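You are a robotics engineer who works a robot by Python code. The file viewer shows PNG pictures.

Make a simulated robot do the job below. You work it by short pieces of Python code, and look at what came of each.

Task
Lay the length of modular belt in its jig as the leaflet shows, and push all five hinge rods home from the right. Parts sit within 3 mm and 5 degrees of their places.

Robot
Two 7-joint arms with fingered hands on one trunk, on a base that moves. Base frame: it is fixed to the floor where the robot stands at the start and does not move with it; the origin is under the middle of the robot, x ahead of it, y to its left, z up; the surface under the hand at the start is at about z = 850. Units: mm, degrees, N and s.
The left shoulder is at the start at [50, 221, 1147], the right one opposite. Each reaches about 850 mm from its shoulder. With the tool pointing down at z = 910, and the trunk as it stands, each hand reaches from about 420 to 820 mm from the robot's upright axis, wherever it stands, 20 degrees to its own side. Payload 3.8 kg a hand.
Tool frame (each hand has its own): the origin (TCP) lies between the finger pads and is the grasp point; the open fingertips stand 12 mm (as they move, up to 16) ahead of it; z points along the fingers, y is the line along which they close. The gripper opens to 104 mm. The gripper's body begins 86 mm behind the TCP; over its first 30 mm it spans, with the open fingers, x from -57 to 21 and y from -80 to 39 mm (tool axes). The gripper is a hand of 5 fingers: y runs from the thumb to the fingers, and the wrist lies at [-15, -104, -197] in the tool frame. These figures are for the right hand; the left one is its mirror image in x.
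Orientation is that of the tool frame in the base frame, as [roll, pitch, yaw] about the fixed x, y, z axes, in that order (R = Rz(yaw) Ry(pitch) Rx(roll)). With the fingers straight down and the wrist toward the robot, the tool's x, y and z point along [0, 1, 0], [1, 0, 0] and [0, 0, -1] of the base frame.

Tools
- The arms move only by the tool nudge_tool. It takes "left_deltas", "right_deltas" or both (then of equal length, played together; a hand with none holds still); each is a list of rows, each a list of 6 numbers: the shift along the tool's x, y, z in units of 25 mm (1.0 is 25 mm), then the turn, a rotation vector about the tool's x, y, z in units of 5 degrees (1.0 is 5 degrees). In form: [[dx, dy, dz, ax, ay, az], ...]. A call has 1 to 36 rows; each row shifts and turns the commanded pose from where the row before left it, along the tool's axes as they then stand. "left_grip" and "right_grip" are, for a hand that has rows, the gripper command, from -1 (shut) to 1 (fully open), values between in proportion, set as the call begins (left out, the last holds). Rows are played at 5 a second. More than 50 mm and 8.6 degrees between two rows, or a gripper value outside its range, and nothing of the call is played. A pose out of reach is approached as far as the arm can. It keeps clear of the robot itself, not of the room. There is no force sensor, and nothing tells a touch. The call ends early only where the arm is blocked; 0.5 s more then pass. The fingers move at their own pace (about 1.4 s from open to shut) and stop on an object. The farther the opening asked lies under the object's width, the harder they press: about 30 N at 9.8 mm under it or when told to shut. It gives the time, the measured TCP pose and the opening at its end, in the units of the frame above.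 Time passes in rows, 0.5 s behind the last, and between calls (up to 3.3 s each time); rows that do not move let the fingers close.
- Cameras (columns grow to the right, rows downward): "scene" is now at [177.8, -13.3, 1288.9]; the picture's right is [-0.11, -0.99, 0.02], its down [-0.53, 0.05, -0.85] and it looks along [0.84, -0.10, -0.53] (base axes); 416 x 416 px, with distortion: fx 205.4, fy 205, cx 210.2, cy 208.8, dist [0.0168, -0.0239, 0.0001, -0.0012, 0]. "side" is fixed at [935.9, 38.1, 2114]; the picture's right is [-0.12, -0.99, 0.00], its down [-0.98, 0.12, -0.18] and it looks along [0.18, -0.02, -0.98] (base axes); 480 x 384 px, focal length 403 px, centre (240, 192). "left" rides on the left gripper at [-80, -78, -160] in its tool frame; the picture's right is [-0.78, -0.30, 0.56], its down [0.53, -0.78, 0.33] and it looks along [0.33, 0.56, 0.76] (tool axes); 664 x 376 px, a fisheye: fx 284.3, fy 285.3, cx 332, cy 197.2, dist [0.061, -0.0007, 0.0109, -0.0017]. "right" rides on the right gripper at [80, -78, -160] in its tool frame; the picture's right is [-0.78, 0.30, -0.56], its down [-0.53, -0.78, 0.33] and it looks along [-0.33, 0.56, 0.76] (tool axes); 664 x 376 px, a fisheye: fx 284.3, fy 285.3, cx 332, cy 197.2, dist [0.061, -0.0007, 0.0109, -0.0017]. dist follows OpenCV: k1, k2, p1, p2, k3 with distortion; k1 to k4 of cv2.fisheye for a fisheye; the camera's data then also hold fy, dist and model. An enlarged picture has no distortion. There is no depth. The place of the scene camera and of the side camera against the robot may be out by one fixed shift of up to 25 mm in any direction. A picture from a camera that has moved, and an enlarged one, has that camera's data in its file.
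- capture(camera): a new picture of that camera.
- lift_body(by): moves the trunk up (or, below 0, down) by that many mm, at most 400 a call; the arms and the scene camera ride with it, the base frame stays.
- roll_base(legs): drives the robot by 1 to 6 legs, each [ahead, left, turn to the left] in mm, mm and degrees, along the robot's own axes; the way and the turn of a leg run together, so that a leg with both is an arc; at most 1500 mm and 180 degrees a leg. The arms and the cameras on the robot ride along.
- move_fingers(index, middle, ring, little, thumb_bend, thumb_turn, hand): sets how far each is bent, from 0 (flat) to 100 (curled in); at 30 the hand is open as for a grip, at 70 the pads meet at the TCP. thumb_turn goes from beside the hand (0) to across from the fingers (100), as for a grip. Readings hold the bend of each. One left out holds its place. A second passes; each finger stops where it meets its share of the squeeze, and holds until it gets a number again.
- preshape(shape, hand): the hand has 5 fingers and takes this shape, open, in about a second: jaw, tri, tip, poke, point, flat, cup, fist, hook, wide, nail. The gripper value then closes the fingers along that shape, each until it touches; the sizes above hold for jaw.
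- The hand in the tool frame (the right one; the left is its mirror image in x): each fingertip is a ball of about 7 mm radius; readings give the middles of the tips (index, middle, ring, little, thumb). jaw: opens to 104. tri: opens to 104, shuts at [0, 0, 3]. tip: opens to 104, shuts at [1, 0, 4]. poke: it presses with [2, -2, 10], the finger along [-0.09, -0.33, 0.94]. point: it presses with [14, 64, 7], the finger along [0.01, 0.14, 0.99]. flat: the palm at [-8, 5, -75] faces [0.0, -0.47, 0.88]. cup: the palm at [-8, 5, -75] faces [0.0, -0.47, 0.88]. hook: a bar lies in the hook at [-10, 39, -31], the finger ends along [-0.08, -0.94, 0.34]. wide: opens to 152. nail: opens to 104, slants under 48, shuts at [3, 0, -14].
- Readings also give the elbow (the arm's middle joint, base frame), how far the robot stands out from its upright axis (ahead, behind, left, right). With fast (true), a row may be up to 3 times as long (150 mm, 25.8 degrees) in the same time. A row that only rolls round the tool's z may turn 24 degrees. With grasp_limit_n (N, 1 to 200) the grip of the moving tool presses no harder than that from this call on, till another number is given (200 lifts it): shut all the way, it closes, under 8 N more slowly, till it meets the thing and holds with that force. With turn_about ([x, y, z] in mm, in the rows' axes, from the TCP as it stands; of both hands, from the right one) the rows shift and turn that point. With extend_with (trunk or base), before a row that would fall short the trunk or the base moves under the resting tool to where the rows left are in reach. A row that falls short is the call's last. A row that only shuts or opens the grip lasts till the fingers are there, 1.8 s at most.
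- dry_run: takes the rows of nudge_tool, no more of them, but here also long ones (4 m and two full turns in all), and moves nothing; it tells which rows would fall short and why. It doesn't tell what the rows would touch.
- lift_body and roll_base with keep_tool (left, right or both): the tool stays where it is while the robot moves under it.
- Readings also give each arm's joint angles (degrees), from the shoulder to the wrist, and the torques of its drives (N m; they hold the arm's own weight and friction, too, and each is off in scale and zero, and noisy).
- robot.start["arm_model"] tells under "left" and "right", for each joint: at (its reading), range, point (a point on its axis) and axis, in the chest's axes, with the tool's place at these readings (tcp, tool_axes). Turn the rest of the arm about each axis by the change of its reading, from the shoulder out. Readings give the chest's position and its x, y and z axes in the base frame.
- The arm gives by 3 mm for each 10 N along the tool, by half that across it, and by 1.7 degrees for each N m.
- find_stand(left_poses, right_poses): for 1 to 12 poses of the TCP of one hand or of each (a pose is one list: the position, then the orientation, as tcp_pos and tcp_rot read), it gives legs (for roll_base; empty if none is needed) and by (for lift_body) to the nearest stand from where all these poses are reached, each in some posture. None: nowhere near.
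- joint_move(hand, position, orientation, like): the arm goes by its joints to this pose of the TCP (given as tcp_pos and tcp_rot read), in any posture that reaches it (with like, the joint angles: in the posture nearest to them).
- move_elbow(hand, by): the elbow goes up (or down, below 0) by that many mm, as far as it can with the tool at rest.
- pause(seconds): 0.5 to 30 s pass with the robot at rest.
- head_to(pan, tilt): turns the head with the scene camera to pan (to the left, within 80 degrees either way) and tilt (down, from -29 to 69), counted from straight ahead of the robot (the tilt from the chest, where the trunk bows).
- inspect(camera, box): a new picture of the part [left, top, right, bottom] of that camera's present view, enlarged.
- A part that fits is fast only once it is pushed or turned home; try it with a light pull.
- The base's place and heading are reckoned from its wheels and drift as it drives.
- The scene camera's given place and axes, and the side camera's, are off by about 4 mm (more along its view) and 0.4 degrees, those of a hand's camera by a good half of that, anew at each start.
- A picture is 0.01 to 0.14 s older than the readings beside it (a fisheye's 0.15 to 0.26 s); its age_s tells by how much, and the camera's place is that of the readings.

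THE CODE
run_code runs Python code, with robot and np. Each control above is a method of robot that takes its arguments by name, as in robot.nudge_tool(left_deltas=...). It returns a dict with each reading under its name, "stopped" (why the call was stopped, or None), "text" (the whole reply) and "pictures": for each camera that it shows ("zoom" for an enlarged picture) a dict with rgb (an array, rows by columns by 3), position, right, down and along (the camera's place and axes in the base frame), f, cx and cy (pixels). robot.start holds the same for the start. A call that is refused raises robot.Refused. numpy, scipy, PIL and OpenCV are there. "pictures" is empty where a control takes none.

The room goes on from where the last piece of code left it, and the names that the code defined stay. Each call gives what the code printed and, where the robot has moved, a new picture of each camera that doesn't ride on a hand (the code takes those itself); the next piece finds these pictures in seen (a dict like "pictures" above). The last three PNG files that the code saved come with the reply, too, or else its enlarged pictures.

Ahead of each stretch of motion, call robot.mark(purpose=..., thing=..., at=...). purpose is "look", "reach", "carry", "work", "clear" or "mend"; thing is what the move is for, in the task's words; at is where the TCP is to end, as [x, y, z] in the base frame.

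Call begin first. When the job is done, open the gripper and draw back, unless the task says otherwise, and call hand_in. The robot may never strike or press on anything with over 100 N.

Request:
begin()

```text
The code runs in /workdir/runs/start0.
time_s: 0.0
left_tcp_pos: [478.5, 226.3, 1091.7]
left_tcp_rot: [-180.0, 0.0, 90.0]
left_finger_gap: 103.4
left_shape: jaw
left_bend: [30.0, 30.0, 30.0, 30.0, 30.0, 97.0]
left_fingertips: [[-5.6, 58.3, 2.3], [10.8, 60.0, 3.8], [28.2, 60.1, -0.2], [43.2, 57.1, -18.6], [0.4, -58.6, 1.6]]
left_joint angles: [67.6, 51.5, -27.5, 121.9, 59.3, -108.0, 43.7]
left_joint torques: [12.8, 3.54, 6.01, 0.99, -0.2, 0.51, -0.08]
left_elbow: [230.7, 437.4, 1074.7]
right_tcp_pos: [549.8, -211.7, 1064.8]
right_tcp_rot: [180.0, 0.0, 90.0]
right_finger_gap: 103.4
right_shape: jaw
right_bend: [30.0, 30.0, 30.0, 30.0, 30.0, 97.0]
right_fingertips: [[6.3, 58.4, 2.8], [-11.0, 58.8, 4.0], [-27.9, 58.4, 0.4], [-42.9, 57.0, -19.1], [0.0, -59.4, 2.1]]
right_joint angles: [75.4, 48.3, -42.1, 108.4, -124.6, 97.3, -138.4]
right_joint torques: [10.88, -0.08, 5.83, 1.17, -0.61, -0.6, 0.04]
right_elbow: [252.2, -424.7, 1084.6]
trunk travel left (down, up): [-225.0, 231.0]
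robot x, y, heading: [-1.3, 0.9, -0.2]
stands out: [626.0, 316.0, 521.0, 506.0]
chest position: [12.4, -0.7, 1152.4]
chest axes: [[0.99, 0.0, -0.1411], [0.0, 1.0, 0.0], [0.1411, 0.0, 0.99]]
head pan, tilt: [-6.6, 23.9]
at 0 s; pictures: scene, side
```

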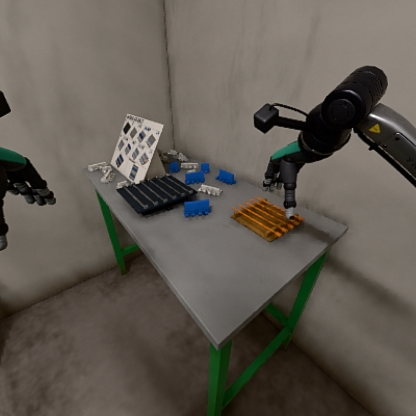

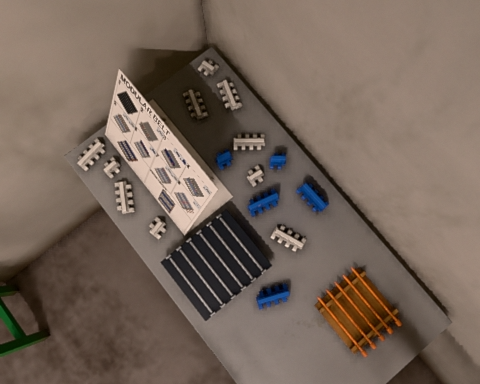

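```python
from PIL import Image
import cv2, os
print(robot.start.keys())
for k,v in robot.start['pictures'].items():
    print(k,{a:b for a,b in v.items() if a!='rgb'})
print(robot.start['arm_model'])
def save(p,name,scale=1):
    im=Image.fromarray(p['rgb'])
    if scale!=1: im=im.resize((int(im.width*scale),int(im.height*scale)),Image.LANCZOS)
    im.save(name)
def zoom(cam,box,name=None,scale=1):
    r=robot.inspect(camera=cam,box=box)
    p=r['pictures']['zoom']
    if name: save(p,name,scale)
    return p
z=zoom('scene',[108,108,170,188],'a.png')
print(z['rgb'].shape,{a:b for a,b in z.items() if a!='rgb'})
z=zoom('side',[100,65,235,240],'b.png')
print(z['rgb'].shape)
z=zoom('side',[155,200,280,325],'c.png')
```

```text
dict_keys(['stopped', 'text', 'time_s', 'left_tcp_pos', 'left_tcp_rot', 'left_finger_gap', 'left_shape', 'left_bend', 'left_fingertips', 'left_joint angles', 'left_joint torques', 'left_elbow', 'right_tcp_pos', 'right_tcp_rot', 'right_finger_gap', 'right_shape', 'right_bend', 'right_fingertips', 'right_joint angles', 'right_joint torques', 'right_elbow', 'trunk travel left (down, up)', 'robot x, y, heading', 'stands out', 'chest position', 'chest axes', 'head pan, tilt', 'pictures', 'arm_model'])
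scene {'position': array([ 177.8,  -13.3, 1288.9]), 'right': array([-0.1136, -0.9934,  0.0162]), 'down': array([-0.5273,  0.0465, -0.8484]), 'along': array([ 0.842 , -0.1049, -0.5291]), 'f': 205.4, 'cx': 210.2, 'cy': 208.8, 'fy': 205.0, 'dist': array([ 0.0168, -0.0239,  0.0001, -0.0012,  0.    ]), 'model': 'radial', 'age_s': 0.045}
right {'position': array([ 472.9, -131.2, 1226.6]), 'right': array([ 0.2957, -0.7754,  0.5578]), 'down': array([-0.7779, -0.5344, -0.3305]), 'along': array([ 0.5544, -0.3362, -0.7613]), 'f': 284.3, 'cx': 332.0, 'cy': 197.2, 'fy': 285.3, 'dist': array([ 0.061 , -0.0007,  0.0109, -0.0017]), 'model': 'fisheye', 'age_s': 0.22}
left {'position': array([ 400.7,  144.6, 1252.3]), 'right': array([-0.295 , -0.7776, -0.5554]), 'down': array([-0.7783,  0.5327, -0.3326]), 'along': array([ 0.5544,  0.3341, -0.7623]), 'f': 284.3, 'cx': 332.0, 'cy': 197.2, 'fy': 285.3, 'dist': array([ 0.061 , -0.0007,  0.0109, -0.0017]), 'model': 'fisheye', 'age_s': 0.182}
side {'position': array([ 935.9,   38.1, 2114. ]), 'right': array([-0.1172, -0.9931,  0.    ]), 'down': array([-0.977 ,  0.1153, -0.1795]), 'along': array([ 0.1782, -0.021 , -0.9838]), 'f': 403.2, 'cx': 240.0, 'cy': 192.0, 'age_s': 0.03}
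{'left': {'at': [67.57, 51.54, -27.46, 121.89, 59.35, -107.96, 43.7], 'range': [[-66.0, 170.0], [-23.0, 147.0], [-147.0, 147.0], [2.0, 144.0], [-164.0, 164.0], [-115.0, 115.0], [-172.0, 172.0]], 'point': [[39.7, 152.1, 0.2], [39.7, 221.1, 0.2], [90.0, 289.7, -20.5], [227.5, 441.3, -48.8], [280.4, 387.5, 29.9], [339.9, 240.9, 187.1], [378.9, 240.9, 148.3]], 'axis': [[0.0, -1.0, 0.0], [0.3812, 0.0, 0.9245], [-0.575, -0.7831, 0.2371], [0.4666, -0.5519, -0.6912], [-0.2669, 0.6572, -0.7049], [-0.4875, -0.723, -0.4895], [-0.7085, 0.0, 0.7057]], 'slides': [False, False, False, False, False, False, False], 'tcp': [471.2, 225.9, 6.6], 'tool_axes': [[-0.0001, 1.0, 0.0], [0.99, 0.0001, 0.1411], [0.1411, 0.0, -0.99]]}, 'right': {'at': [75.38, 48.28, -42.1, 108.39, -124.6, 97.27, -138.39], 'range': [[-66.0, 170.0], [-23.0, 147.0], [-147.0, 147.0], [2.0, 144.0], [-164.0, 164.0], [-115.0, 115.0], [-172.0, 172.0]], 'point': [[39.7, -152.1, 0.2], [39.7, -221.1, 0.2], [96.1, -286.5, -14.5], [247.6, -425.9, -31.3], [317.5, -373.5, 34.0], [414.2, -226.6, 171.1], [453.2, -226.6, 132.3]], 'axis': [[0.0, -1.0, 0.0], [-0.2521, 0.0, -0.9677], [0.644, -0.7464, -0.1678], [-0.3669, -0.4938, 0.7884], [0.4339, 0.6588, 0.6146], [-0.469, 0.7476, -0.4703], [0.7082, 0.0001, -0.706]], 'slides': [False, False, False, False, False, False, False], 'tcp': [545.4, -211.6, -9.5], 'tool_axes': [[-0.0001, 1.0, 0.0], [0.9901, 0.0001, 0.1407], [0.1407, 0.0, -0.9901]]}}
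(416, 416, 3) {'position': array([ 177.8,  -13.3, 1288.9]), 'right': array([-0.1136, -0.9934,  0.0162]), 'down': array([-0.5273,  0.0465, -0.8484]), 'along': array([ 0.842 , -0.1049, -0.5291]), 'f': 1069.4, 'cx': 576.6, 'cy': 524.0, 'age_s': 0.045}
(384, 480, 3)
at 0 s; pictures: a.png, b.png, c.png
```

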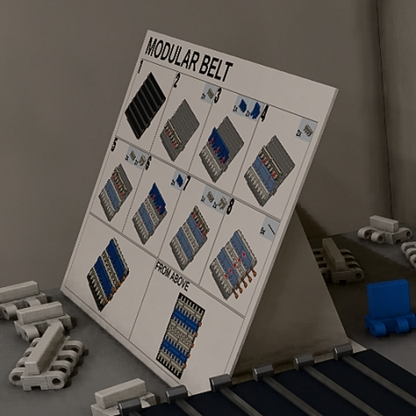

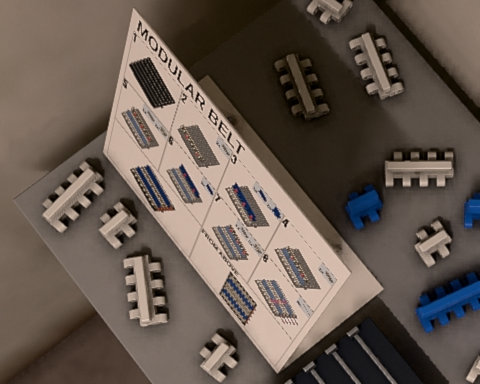

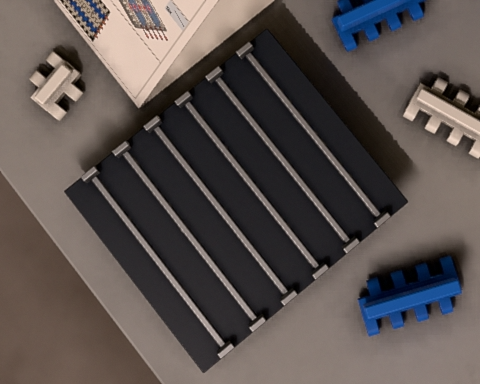

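```python
z=zoom('scene',[120,113,165,158],'a.png',2)
z=zoom('scene',[108,140,153,185],'b.png',2)
z=zoom('side',[305,260,410,365],'c.png',2)
```

```text
at 0 s; pictures: a.png, b.png, c.png
```

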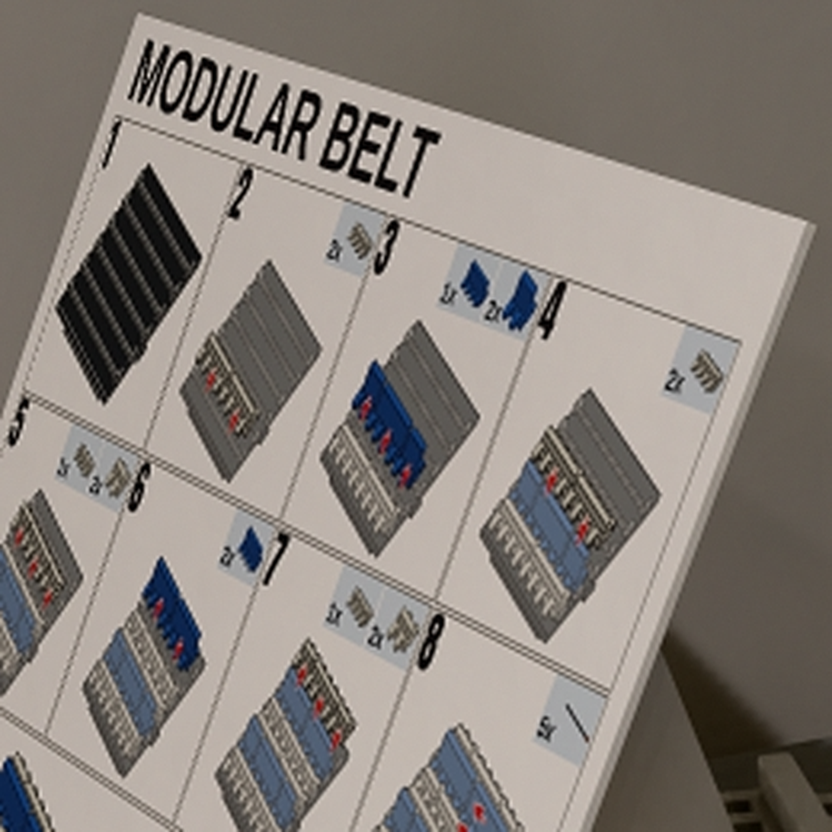

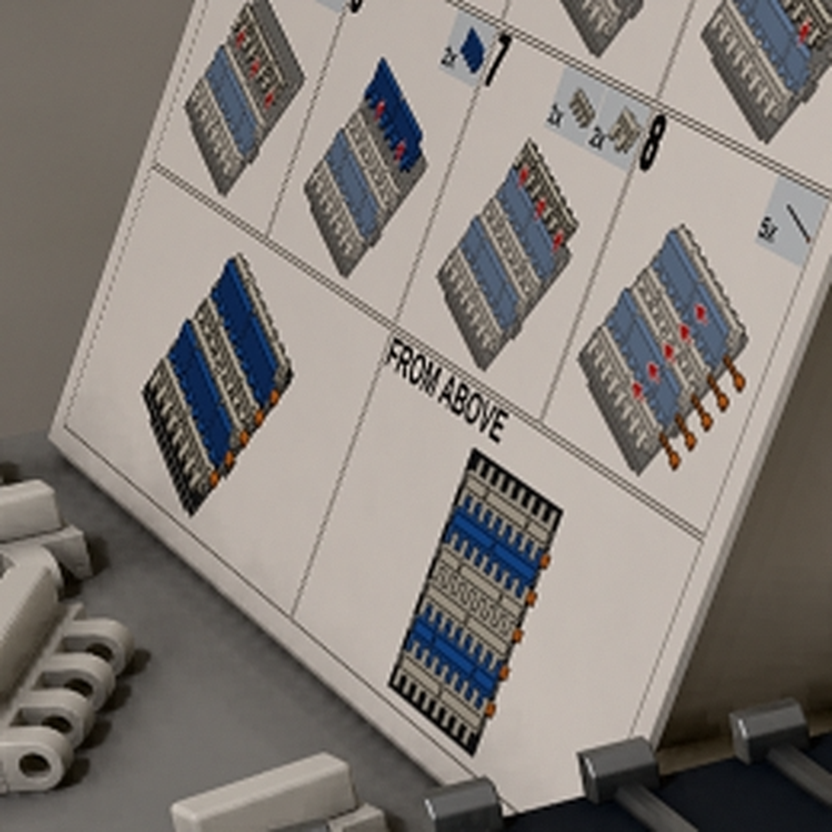

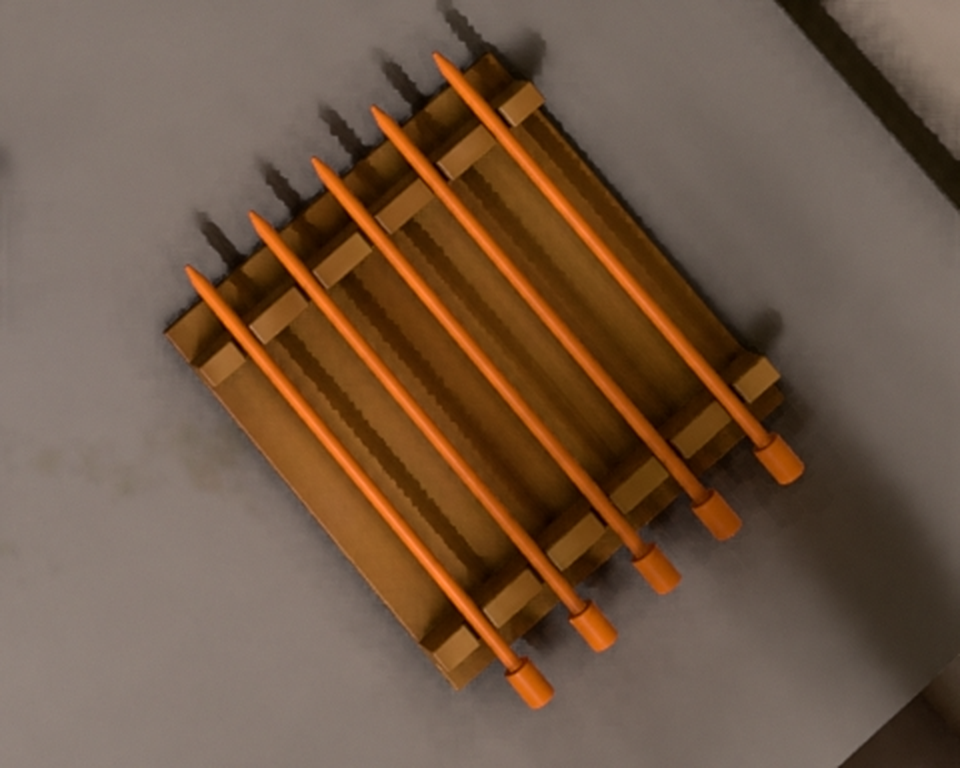

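```python
def ray(p,u,v):
    fx=p['f']; fy=p.get('fy',fx)
    m=p.get('model')
    if m=='fisheye':
        K=np.array([[fx,0,p['cx']],[0,fy,p['cy']],[0,0,1.]])
        x,y=cv2.fisheye.undistortPoints(np.array([[[u,v]]],float),K,np.array(p['dist'],float))[0,0]
    elif m=='radial':
        K=np.array([[fx,0,p['cx']],[0,fy,p['cy']],[0,0,1.]])
        x,y=cv2.undistortPoints(np.array([[[u,v]]],float),K,np.array(p['dist'],float))[0,0]
    else:
        x=(u-p['cx'])/fx; y=(v-p['cy'])/fy
    d=x*np.array(p['right'])+y*np.array(p['down'])+np.array(p['along'])
    return np.array(p['position'],float),d/np.linalg.norm(d)
def onz(p,u,v,z):
    o,d=ray(p,u,v); return o+d*(z-o[2])/d[2]
def proj(p,P):
    P=np.atleast_2d(np.array(P,float))-p['position']
    Rm=np.array([p['right'],p['down'],p['along']])
    c=P@np.linalg.inv(Rm)
    fx=p['f']; fy=p.get('fy',fx); m=p.get('model')
    x=c[:,0]/c[:,2]; y=c[:,1]/c[:,2]
    if m=='fisheye':
        r=np.hypot(c[:,0],c[:,1]); th=np.arctan2(r,c[:,2]); k=p['dist']
        td=th*(1+k[0]*th**2+k[1]*th**4+k[2]*th**6+k[3]*th**8)
        x=td*c[:,0]/np.maximum(r,1e-9); y=td*c[:,1]/np.maximum(r,1e-9)
    elif m=='radial':
        k1,k2,p1,p2,k3=p['dist']; r2=x*x+y*y; s=1+k1*r2+k2*r2**2+k3*r2**3
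        x,y=x*s+2*p1*x*y+p2*(r2+2*x*x), y*s+p1*(r2+2*y*y)+2*p2*x*y
    return np.stack([fx*x+p['cx'],fy*y+p['cy']],1)
def tri(obs):
    A=np.zeros((3,3)); b=np.zeros(3); rs=[]
    for p,u,v in obs:
        o,d=ray(p,u,v); M=np.eye(3)-np.outer(d,d); A+=M; b+=M@o; rs.append((o,M))
    X=np.linalg.solve(A,b)
    return X,[round(float(np.linalg.norm(M@(X-o))),1) for o,M in rs]
S0=robot.start['pictures']['side']; C0=robot.start['pictures']['scene']
for n,(a,b) in dict(FL=((65,152),(82,168)),BR=((451,322),(348,228))).items():
    print(n,tri([(S0,*a),(C0,*b)]))
for n,a in dict(FL=(65,152),BL=(213,45),BR=(451,322),F=(238,383),R=(385,383)).items(): print(n,onz(S0,*a,850))
print(onz(C0,218,346,850))
z=zoom('side',[185,50,265,130],'a.png',2)
z=zoom('side',[210,125,300,220],'b.png',2)
z=zoom('side',[240,175,340,315],'c.png',2)
```

```text
FL (array([1358.16167844,  563.14065206,  857.53380399]), [6.6, 6.6])
BR (array([ 696.88775273, -569.48417895,  856.01838645]), [0.5, 0.5])
FL [1362.46101115  559.66042741  850.        ]
BL [1682.23164646   42.87018927  850.        ]
BR [ 695.47408168 -572.8958487   850.        ]
F [600.00170658  83.68320443 850.        ]
R [ 549.47017581 -344.49822227  850.        ]
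[372.55001241 -58.21261986 850.        ]
at 0 s; pictures: a.png, b.png, c.png
```

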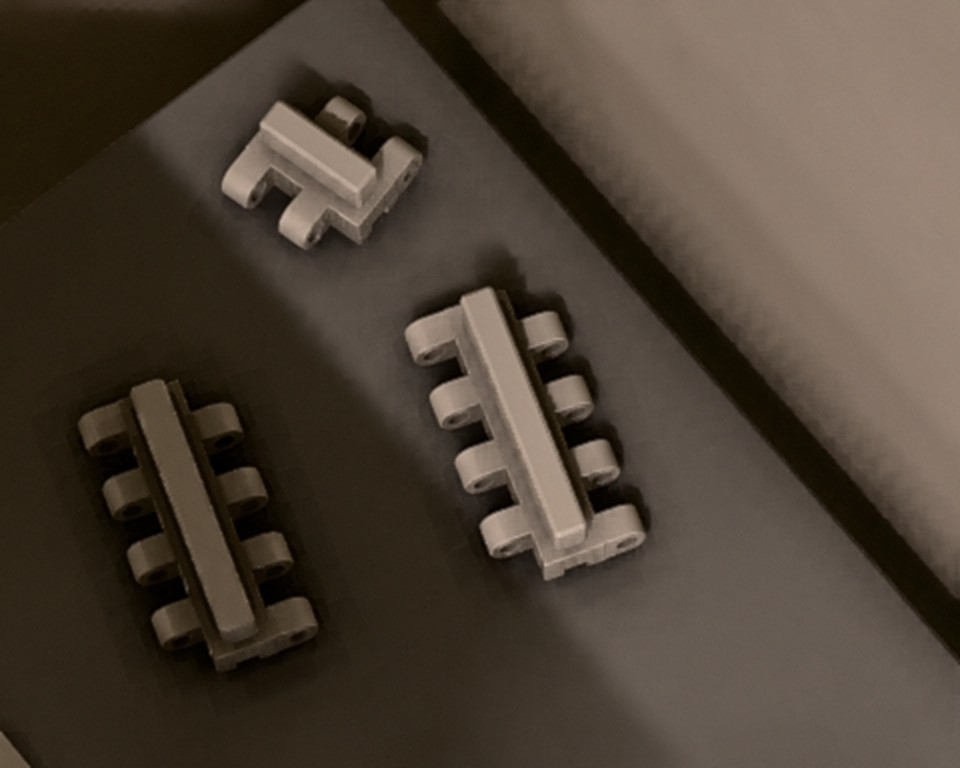

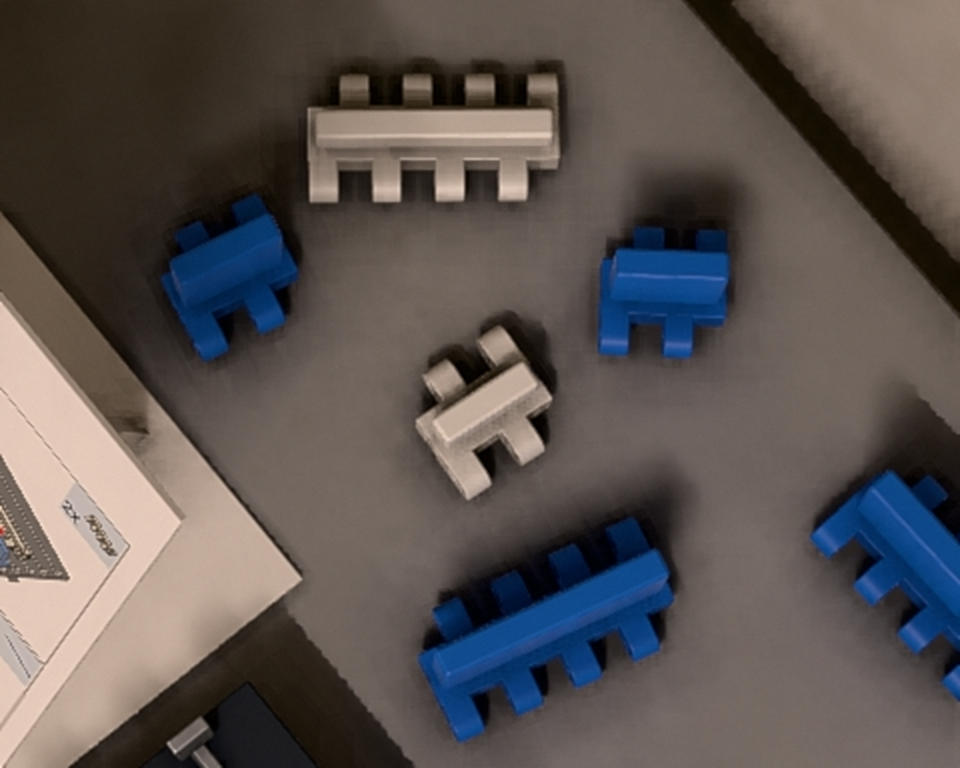

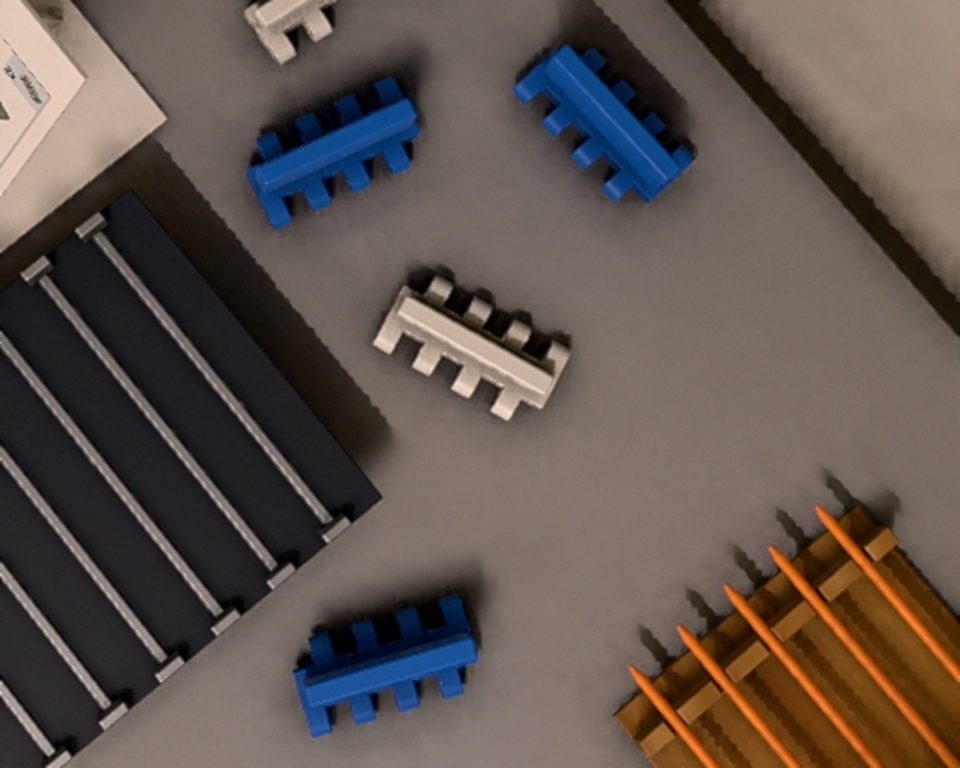

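```python
TH=np.radians(-58.0)
def setT(o,th):
    global TO,TR,TH
    TH=th; TO=np.array([o[0],o[1],0.]); TR=np.array([[np.cos(th),-np.sin(th),0],[np.sin(th),np.cos(th),0],[0,0,1]])
setT(onz(S0,240,262,850),TH)
def T2B(P): return np.array(P,float)@TR.T+TO
def B2T(P): return (np.array(P,float)-TO)@TR
setT([372.5,-58.2],TH)
tiles=[]
for v in range(30,384,56):
    for u in range(50,470,70):
        b=[u,v,min(u+80,480),min(v+64,384)]
        c=B2T(onz(S0,(b[0]+b[2])/2,(b[1]+b[3])/2,850))
        if -100<c[0]<700 and -100<c[1]<1280:
            tiles.append(zoom('side',b))
print(len(tiles),tiles[0]['f'])
def ortho(pics,x0,x1,y0,y1,z,res=1.0,toB=None):
    toB=toB or T2B
    xs=np.arange(x1,x0,-res); ys=np.arange(y1,y0,-res)
    X,Y=np.meshgrid(xs,ys,indexing='ij')
    P=toB(np.stack([X.ravel(),Y.ravel(),np.full(X.size,z)],1))
    out=np.zeros(X.shape+(3,),np.uint8); best=np.full(X.shape,0.)
    for p in pics:
        uv=proj(p,P).reshape(X.shape+(2,)).astype(np.float32)
        h,w=p['rgb'].shape[:2]
        m=np.minimum(np.minimum(uv[...,0],w-1-uv[...,0]),np.minimum(uv[...,1],h-1-uv[...,1]))
        im=cv2.remap(p['rgb'],uv[...,0]-0.5,uv[...,1]-0.5,cv2.INTER_CUBIC)
        k=m>best; out[k]=im[k]; best[k]=m[k]
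    return out
def grid(im,x0,x1,y0,y1,res,step=50):
    im=im.copy()
    for x in np.arange(np.ceil(x0/step)*step,x1,step):
        r=int(round((x1-x)/res)); cv2.line(im,(0,r),(12,r),(255,255,0),1); cv2.putText(im,str(int(x)),(14,r+4),0,0.4,(255,255,0),1)
    for y in np.arange(np.ceil(y0/step)*step,y1,step):
        c=int(round((y1-y)/res)); cv2.line(im,(c,0),(c,12),(255,255,0),1); cv2.putText(im,str(int(y)),(c-12,24),0,0.4,(255,255,0),1)
    return im
im=ortho(tiles,-40,660,-30,1220,860,0.8)
Image.fromarray(grid(im,-40,660,-30,1220,0.8)).save('a.png')
z=zoom('scene',[112,165,200,225],'b.png',2)
z=zoom('scene',[170,180,230,225],'c.png',2)
```

```text
28 2419.5
at 0 s; pictures: a.png, b.png, c.png
```

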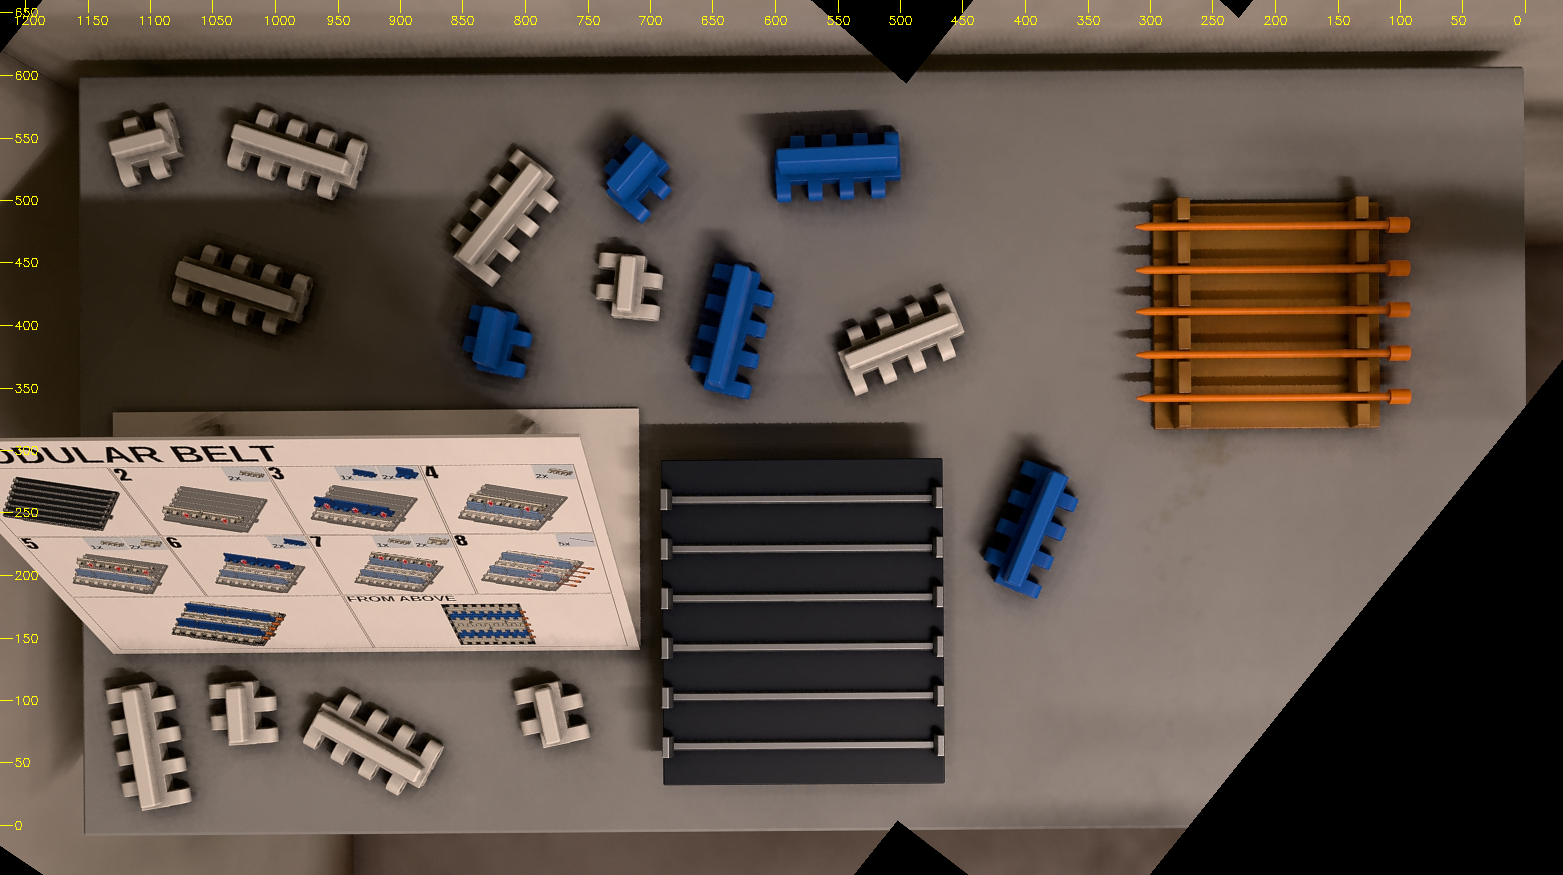

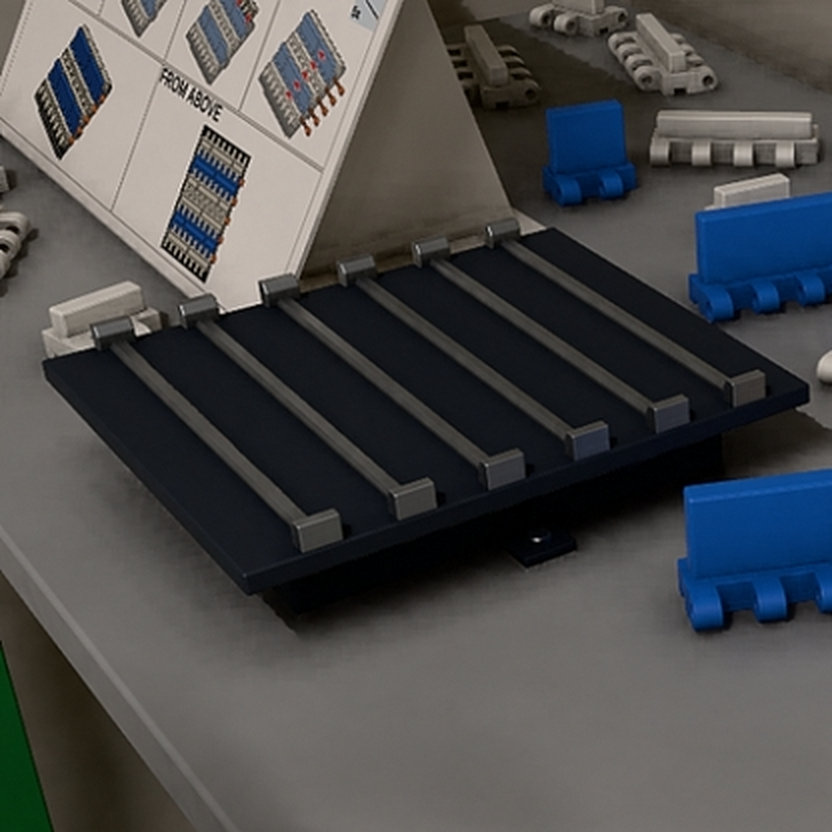

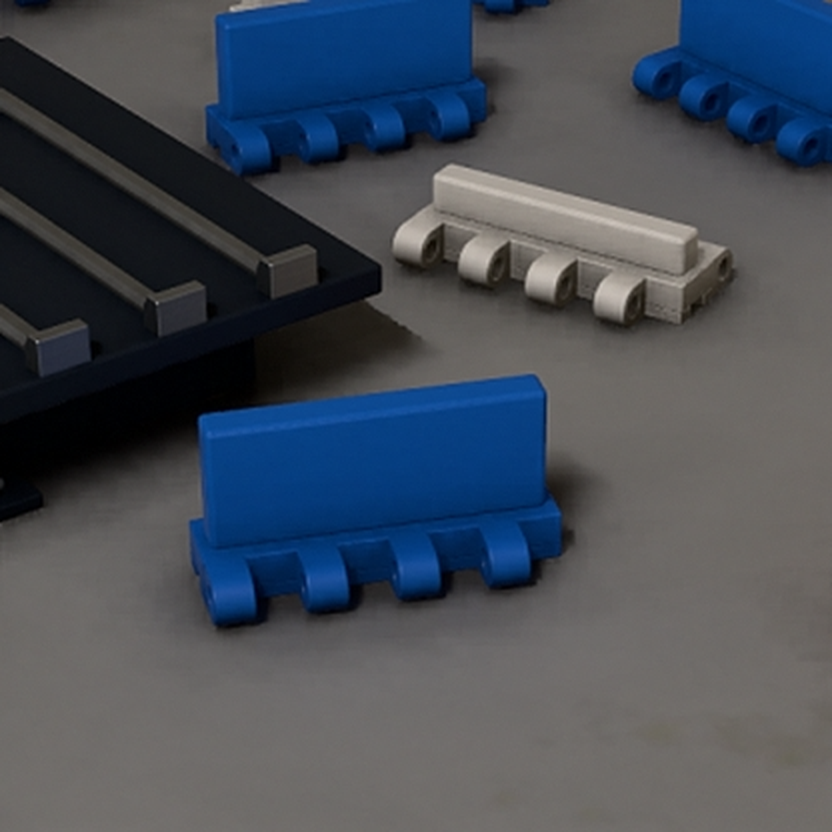

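```python
zl=zoom('scene',[108,108,170,188]); zs=zoom('side',[100,65,235,240])
cs=dict(TL=((149,30),(135,9)),TR=((336,87),(350,273)),BL=((61,291),(104,150)))
LP={}
for n,(a,b) in cs.items():
    X,e=tri([(zl,*a),(zs,*b)]); LP[n]=X; print(n,B2T(X).round(1),e)
ex=LP['TR']-LP['TL']; ey=LP['BL']-LP['TL']; print(np.linalg.norm(ex),np.linalg.norm(ey))
Ls=[zoom('scene',[u,v,u+34,v+34]) for u in (108,122,136) for v in (110,125,140,154)]
Lsd=[zoom('side',[u,v,u+80,v+64]) for u in (100,155) for v in (65,105,145,180)]
def leaf(pics,a0,a1,b0,b1,W,H,off=np.zeros(3)):
    A,B=np.meshgrid(np.linspace(a0,a1,W),np.linspace(b0,b1,H))
    P=LP['TL']+off+A.reshape(-1,1)*ex+B.reshape(-1,1)*ey
    out=np.zeros(A.shape+(3,),np.uint8); best=np.zeros(A.shape)
    for p in pics:
        uv=proj(p,P).reshape(A.shape+(2,)).astype(np.float32); h,w=p['rgb'].shape[:2]
        m=np.minimum(np.minimum(uv[...,0],w-1-uv[...,0]),np.minimum(uv[...,1],h-1-uv[...,1]))
        im=cv2.remap(p['rgb'],uv[...,0],uv[...,1],cv2.INTER_CUBIC); k=m>best; out[k]=im[k]; best[k]=m[k]
    return out
Image.fromarray(leaf(Ls,0,1,0,1,1500,1100)).save('a.png')
Image.fromarray(leaf(Lsd,0,1,0,1,1500,1100)).save('b.png')
```

```text
TL [ 286.4 1127.6 1123.2] [2.1, 2.1]
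TR [ 289.2  710.1 1125.7] [1.2, 1.2]
BL [ 137.5 1132.   861.4] [3.1, 3.1]
417.5615987560223 301.1637647326649
at 0 s; pictures: a.png, b.png
```

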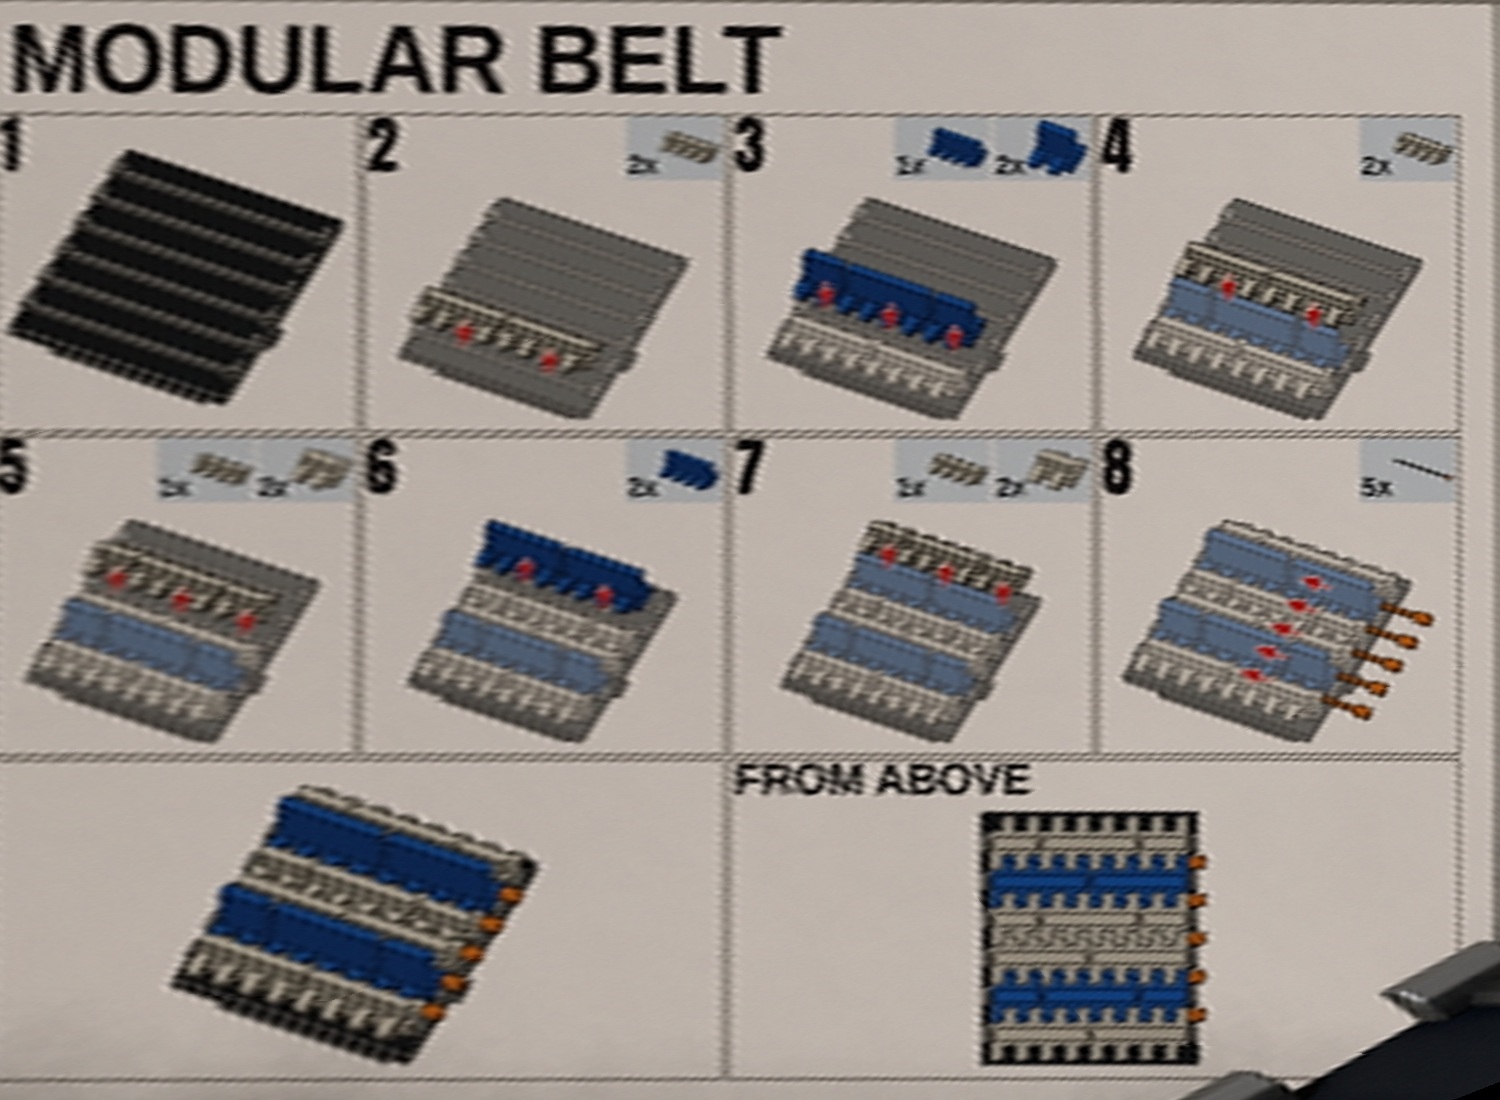

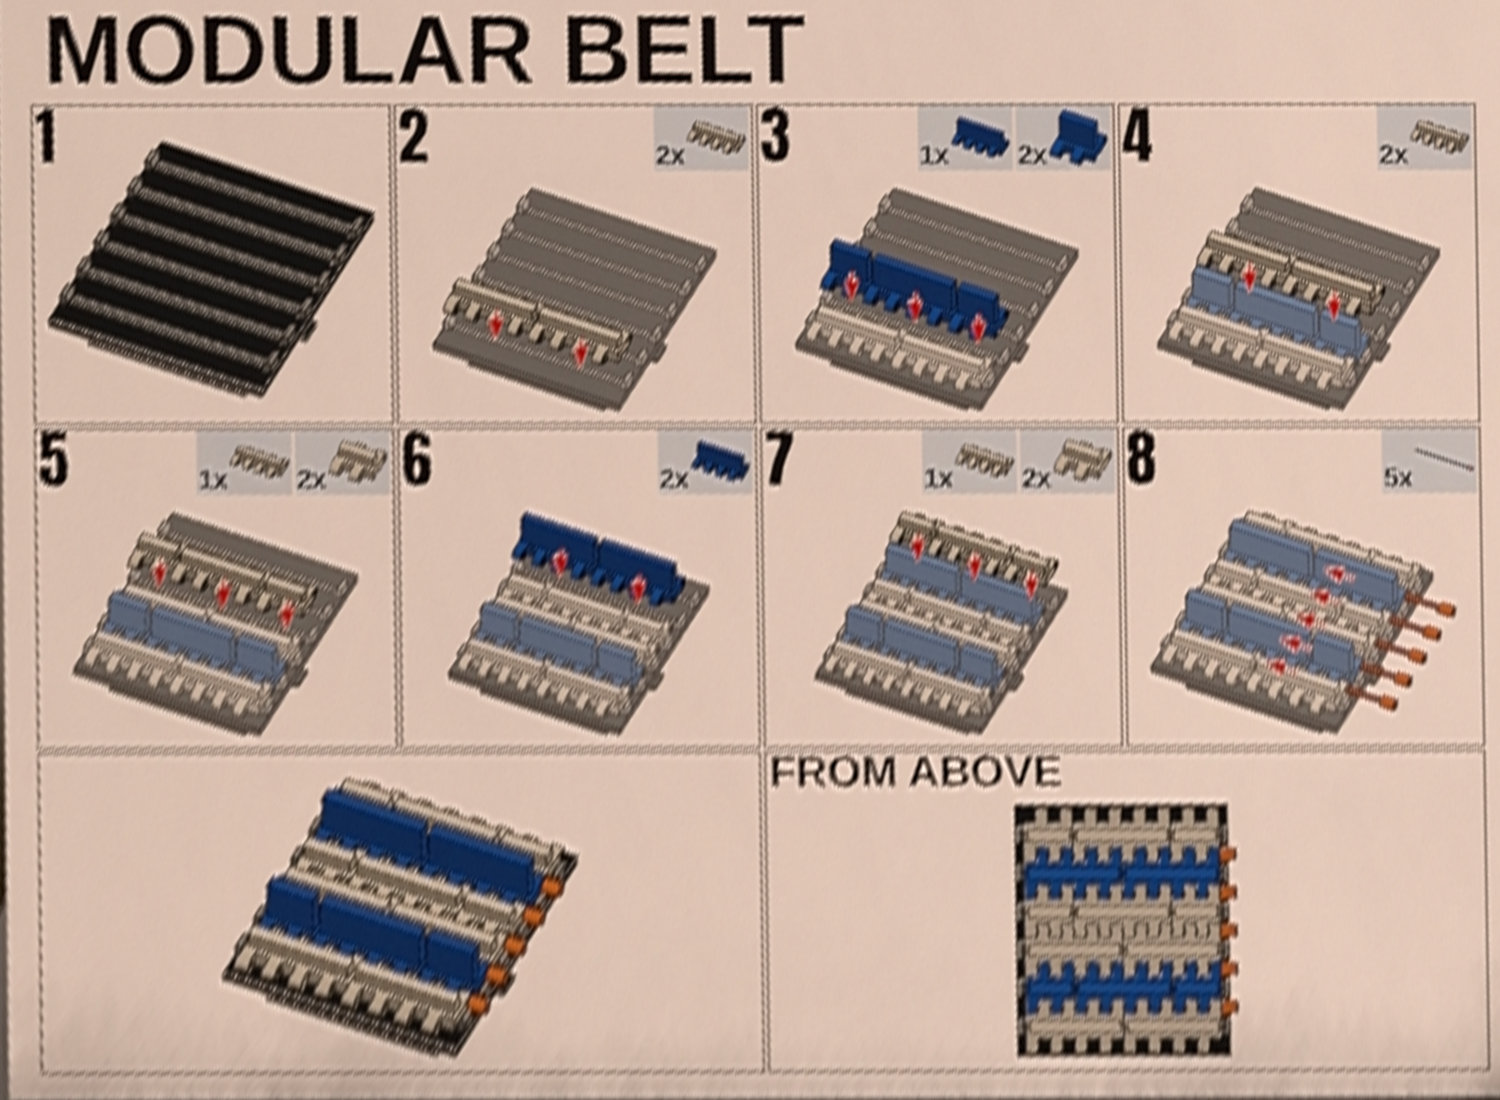

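```python
for uv in [(0,205),(60,158),(420,378),(440,350),(48,337),(0,352),(10,290),(20,340)]:
    print(uv,B2T(onz(S0,*uv,0)).round(0))
for uv in [(0,318),(115,265),(300,350),(360,415),(124,272),(212,412),(283,342)]:
    print('scene',uv,B2T(onz(C0,*uv,0)).round(0))
print('robot in T',B2T([0,0,0]))
z=zoom('side',[0,180,200,384],'a.png',2)
save(robot.start['pictures']['right'],'b.png',2)
z=zoom('scene',[240,60,416,236],'c.png',2)
```

```text
(0, 205) [-578. 1571.    0.]
(60, 158) [-185. 1585.    0.]
(420, 378) [ 567. -449.    0.]
(440, 350) [ 734. -416.    0.]
(48, 337) [-752.  855.    0.]
(0, 352) [-978.  945.    0.]
(10, 290) [-776. 1167.    0.]
(20, 340) [-869.  931.    0.]
scene (0, 318) [-722. 1239.    0.]
scene (115, 265) [   5. 1252.    0.]
scene (300, 350) [625. -31.   0.]
scene (360, 415) [ 589. -379.    0.]
scene (124, 272) [  38. 1135.    0.]
scene (212, 412) [69. 75.  0.]
scene (283, 342) [586.  55.   0.]
robot in T [-246.75132512 -285.05661464    0.        ]
at 0 s; pictures: a.png, b.png, c.png
```

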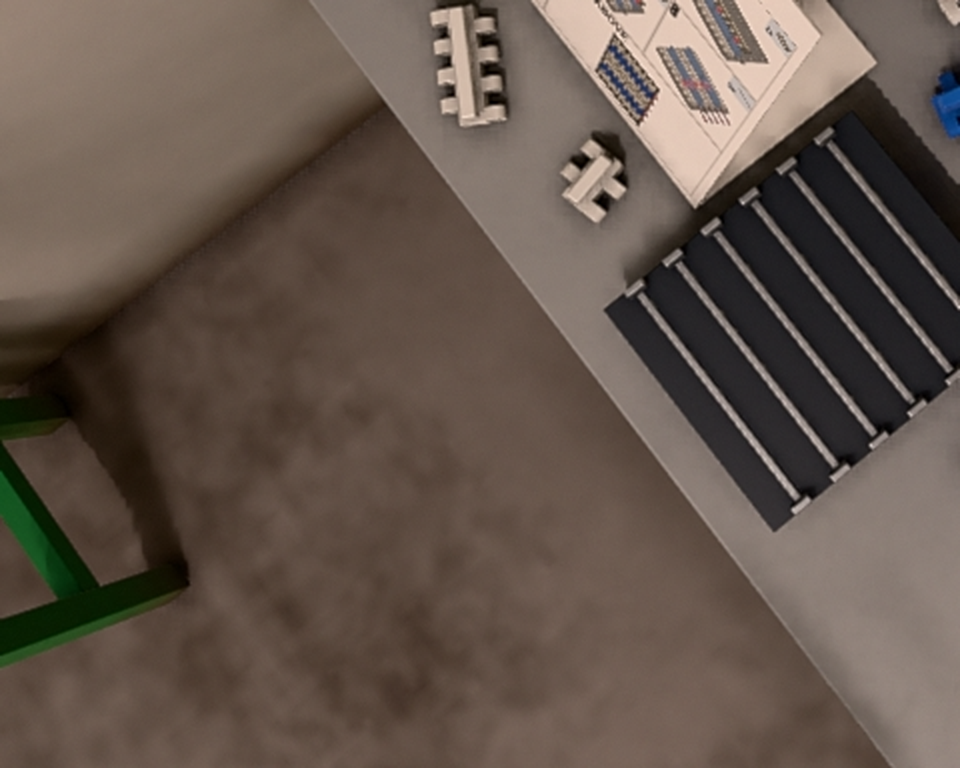

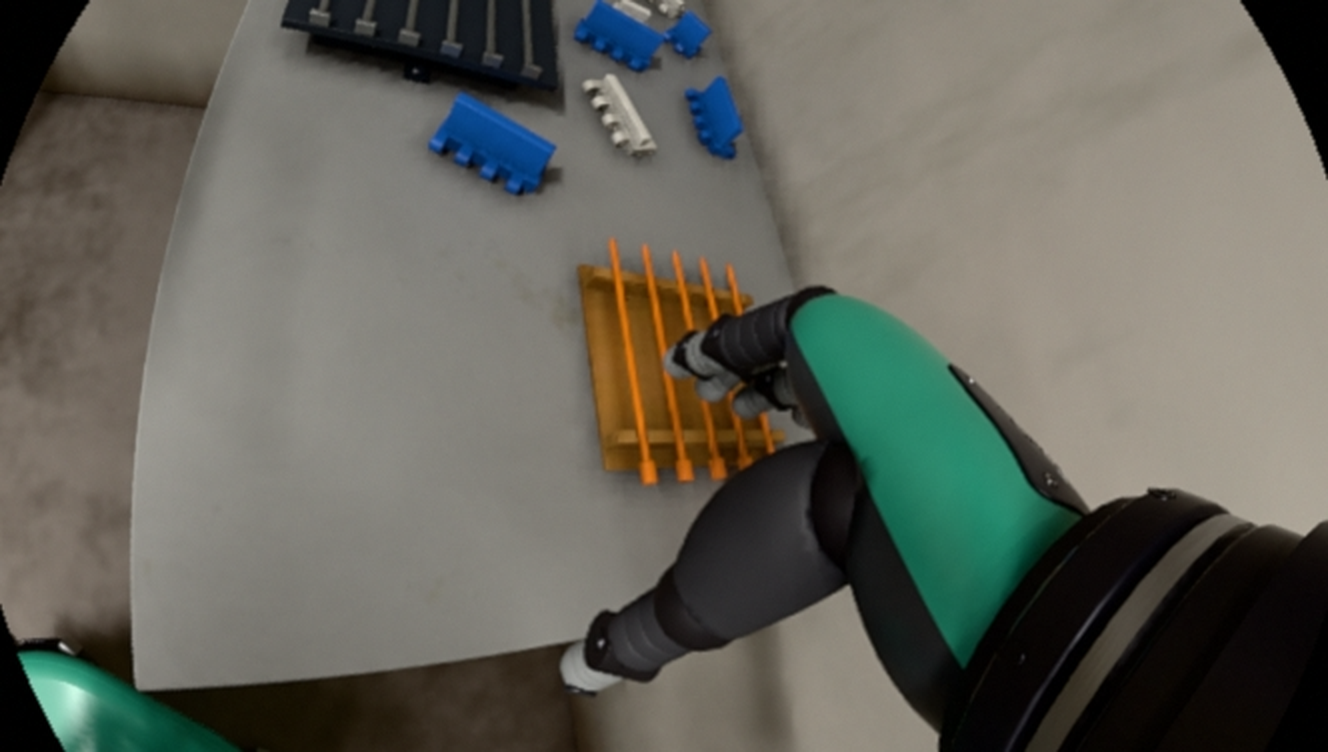

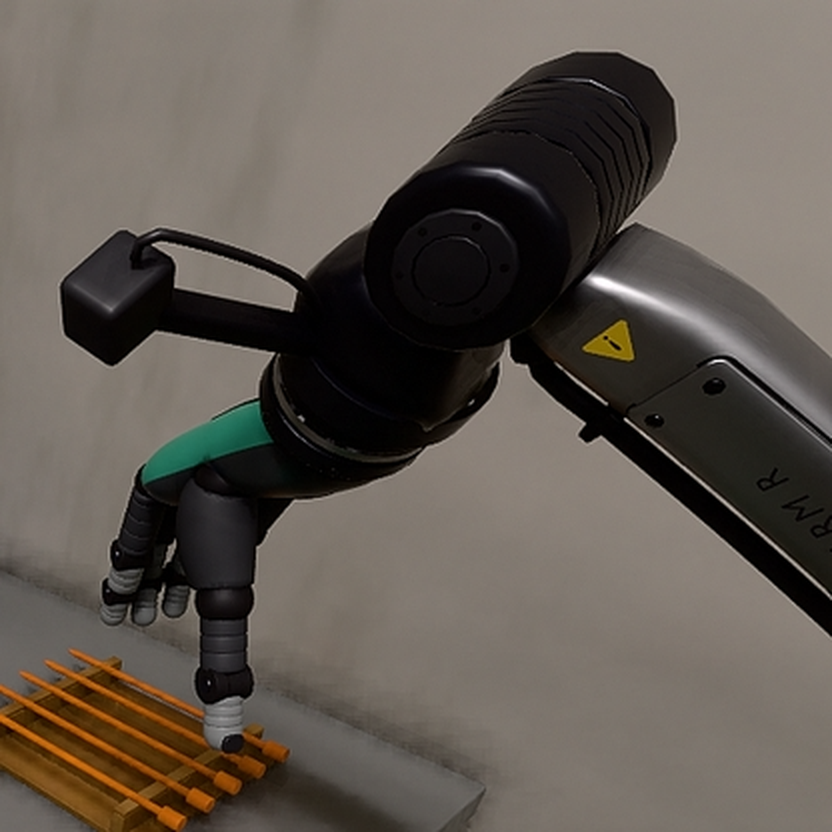

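```python
save(robot.capture(camera='left')['pictures']['left'],'a.png',2)
save(robot.capture(camera='scene')['pictures']['scene'],'b.png',2)
save(robot.capture(camera='side')['pictures']['side'],'c.png',2)
def pose_T(p,yawT=0):
    b=T2B(p); return [*b.round(1),180,0,90+np.degrees(TH)+yawT]
for name,h,ps in [('row1','left',[[62,620,910],[65,920,880]]),('far','left',[[540,1105,880]]),('far2','left',[[525,550,900]])]:
    r=robot.find_stand(left_poses=[pose_T(p) for p in ps]); print(name,r['text'])
```

```text
row1 legs: [[600.0, 300.0, 0.0]]
by: 0.0
far legs: [[975.0, 450.0, 0.0], [0.0, 0.0, -60.0]]
by: 0.0
far2 legs: [[600.0, 225.0, 0.0], [0.0, 0.0, -60.0]]
by: 0.0
at 0 s; pictures: scene, side, a.png, b.png, c.png
```

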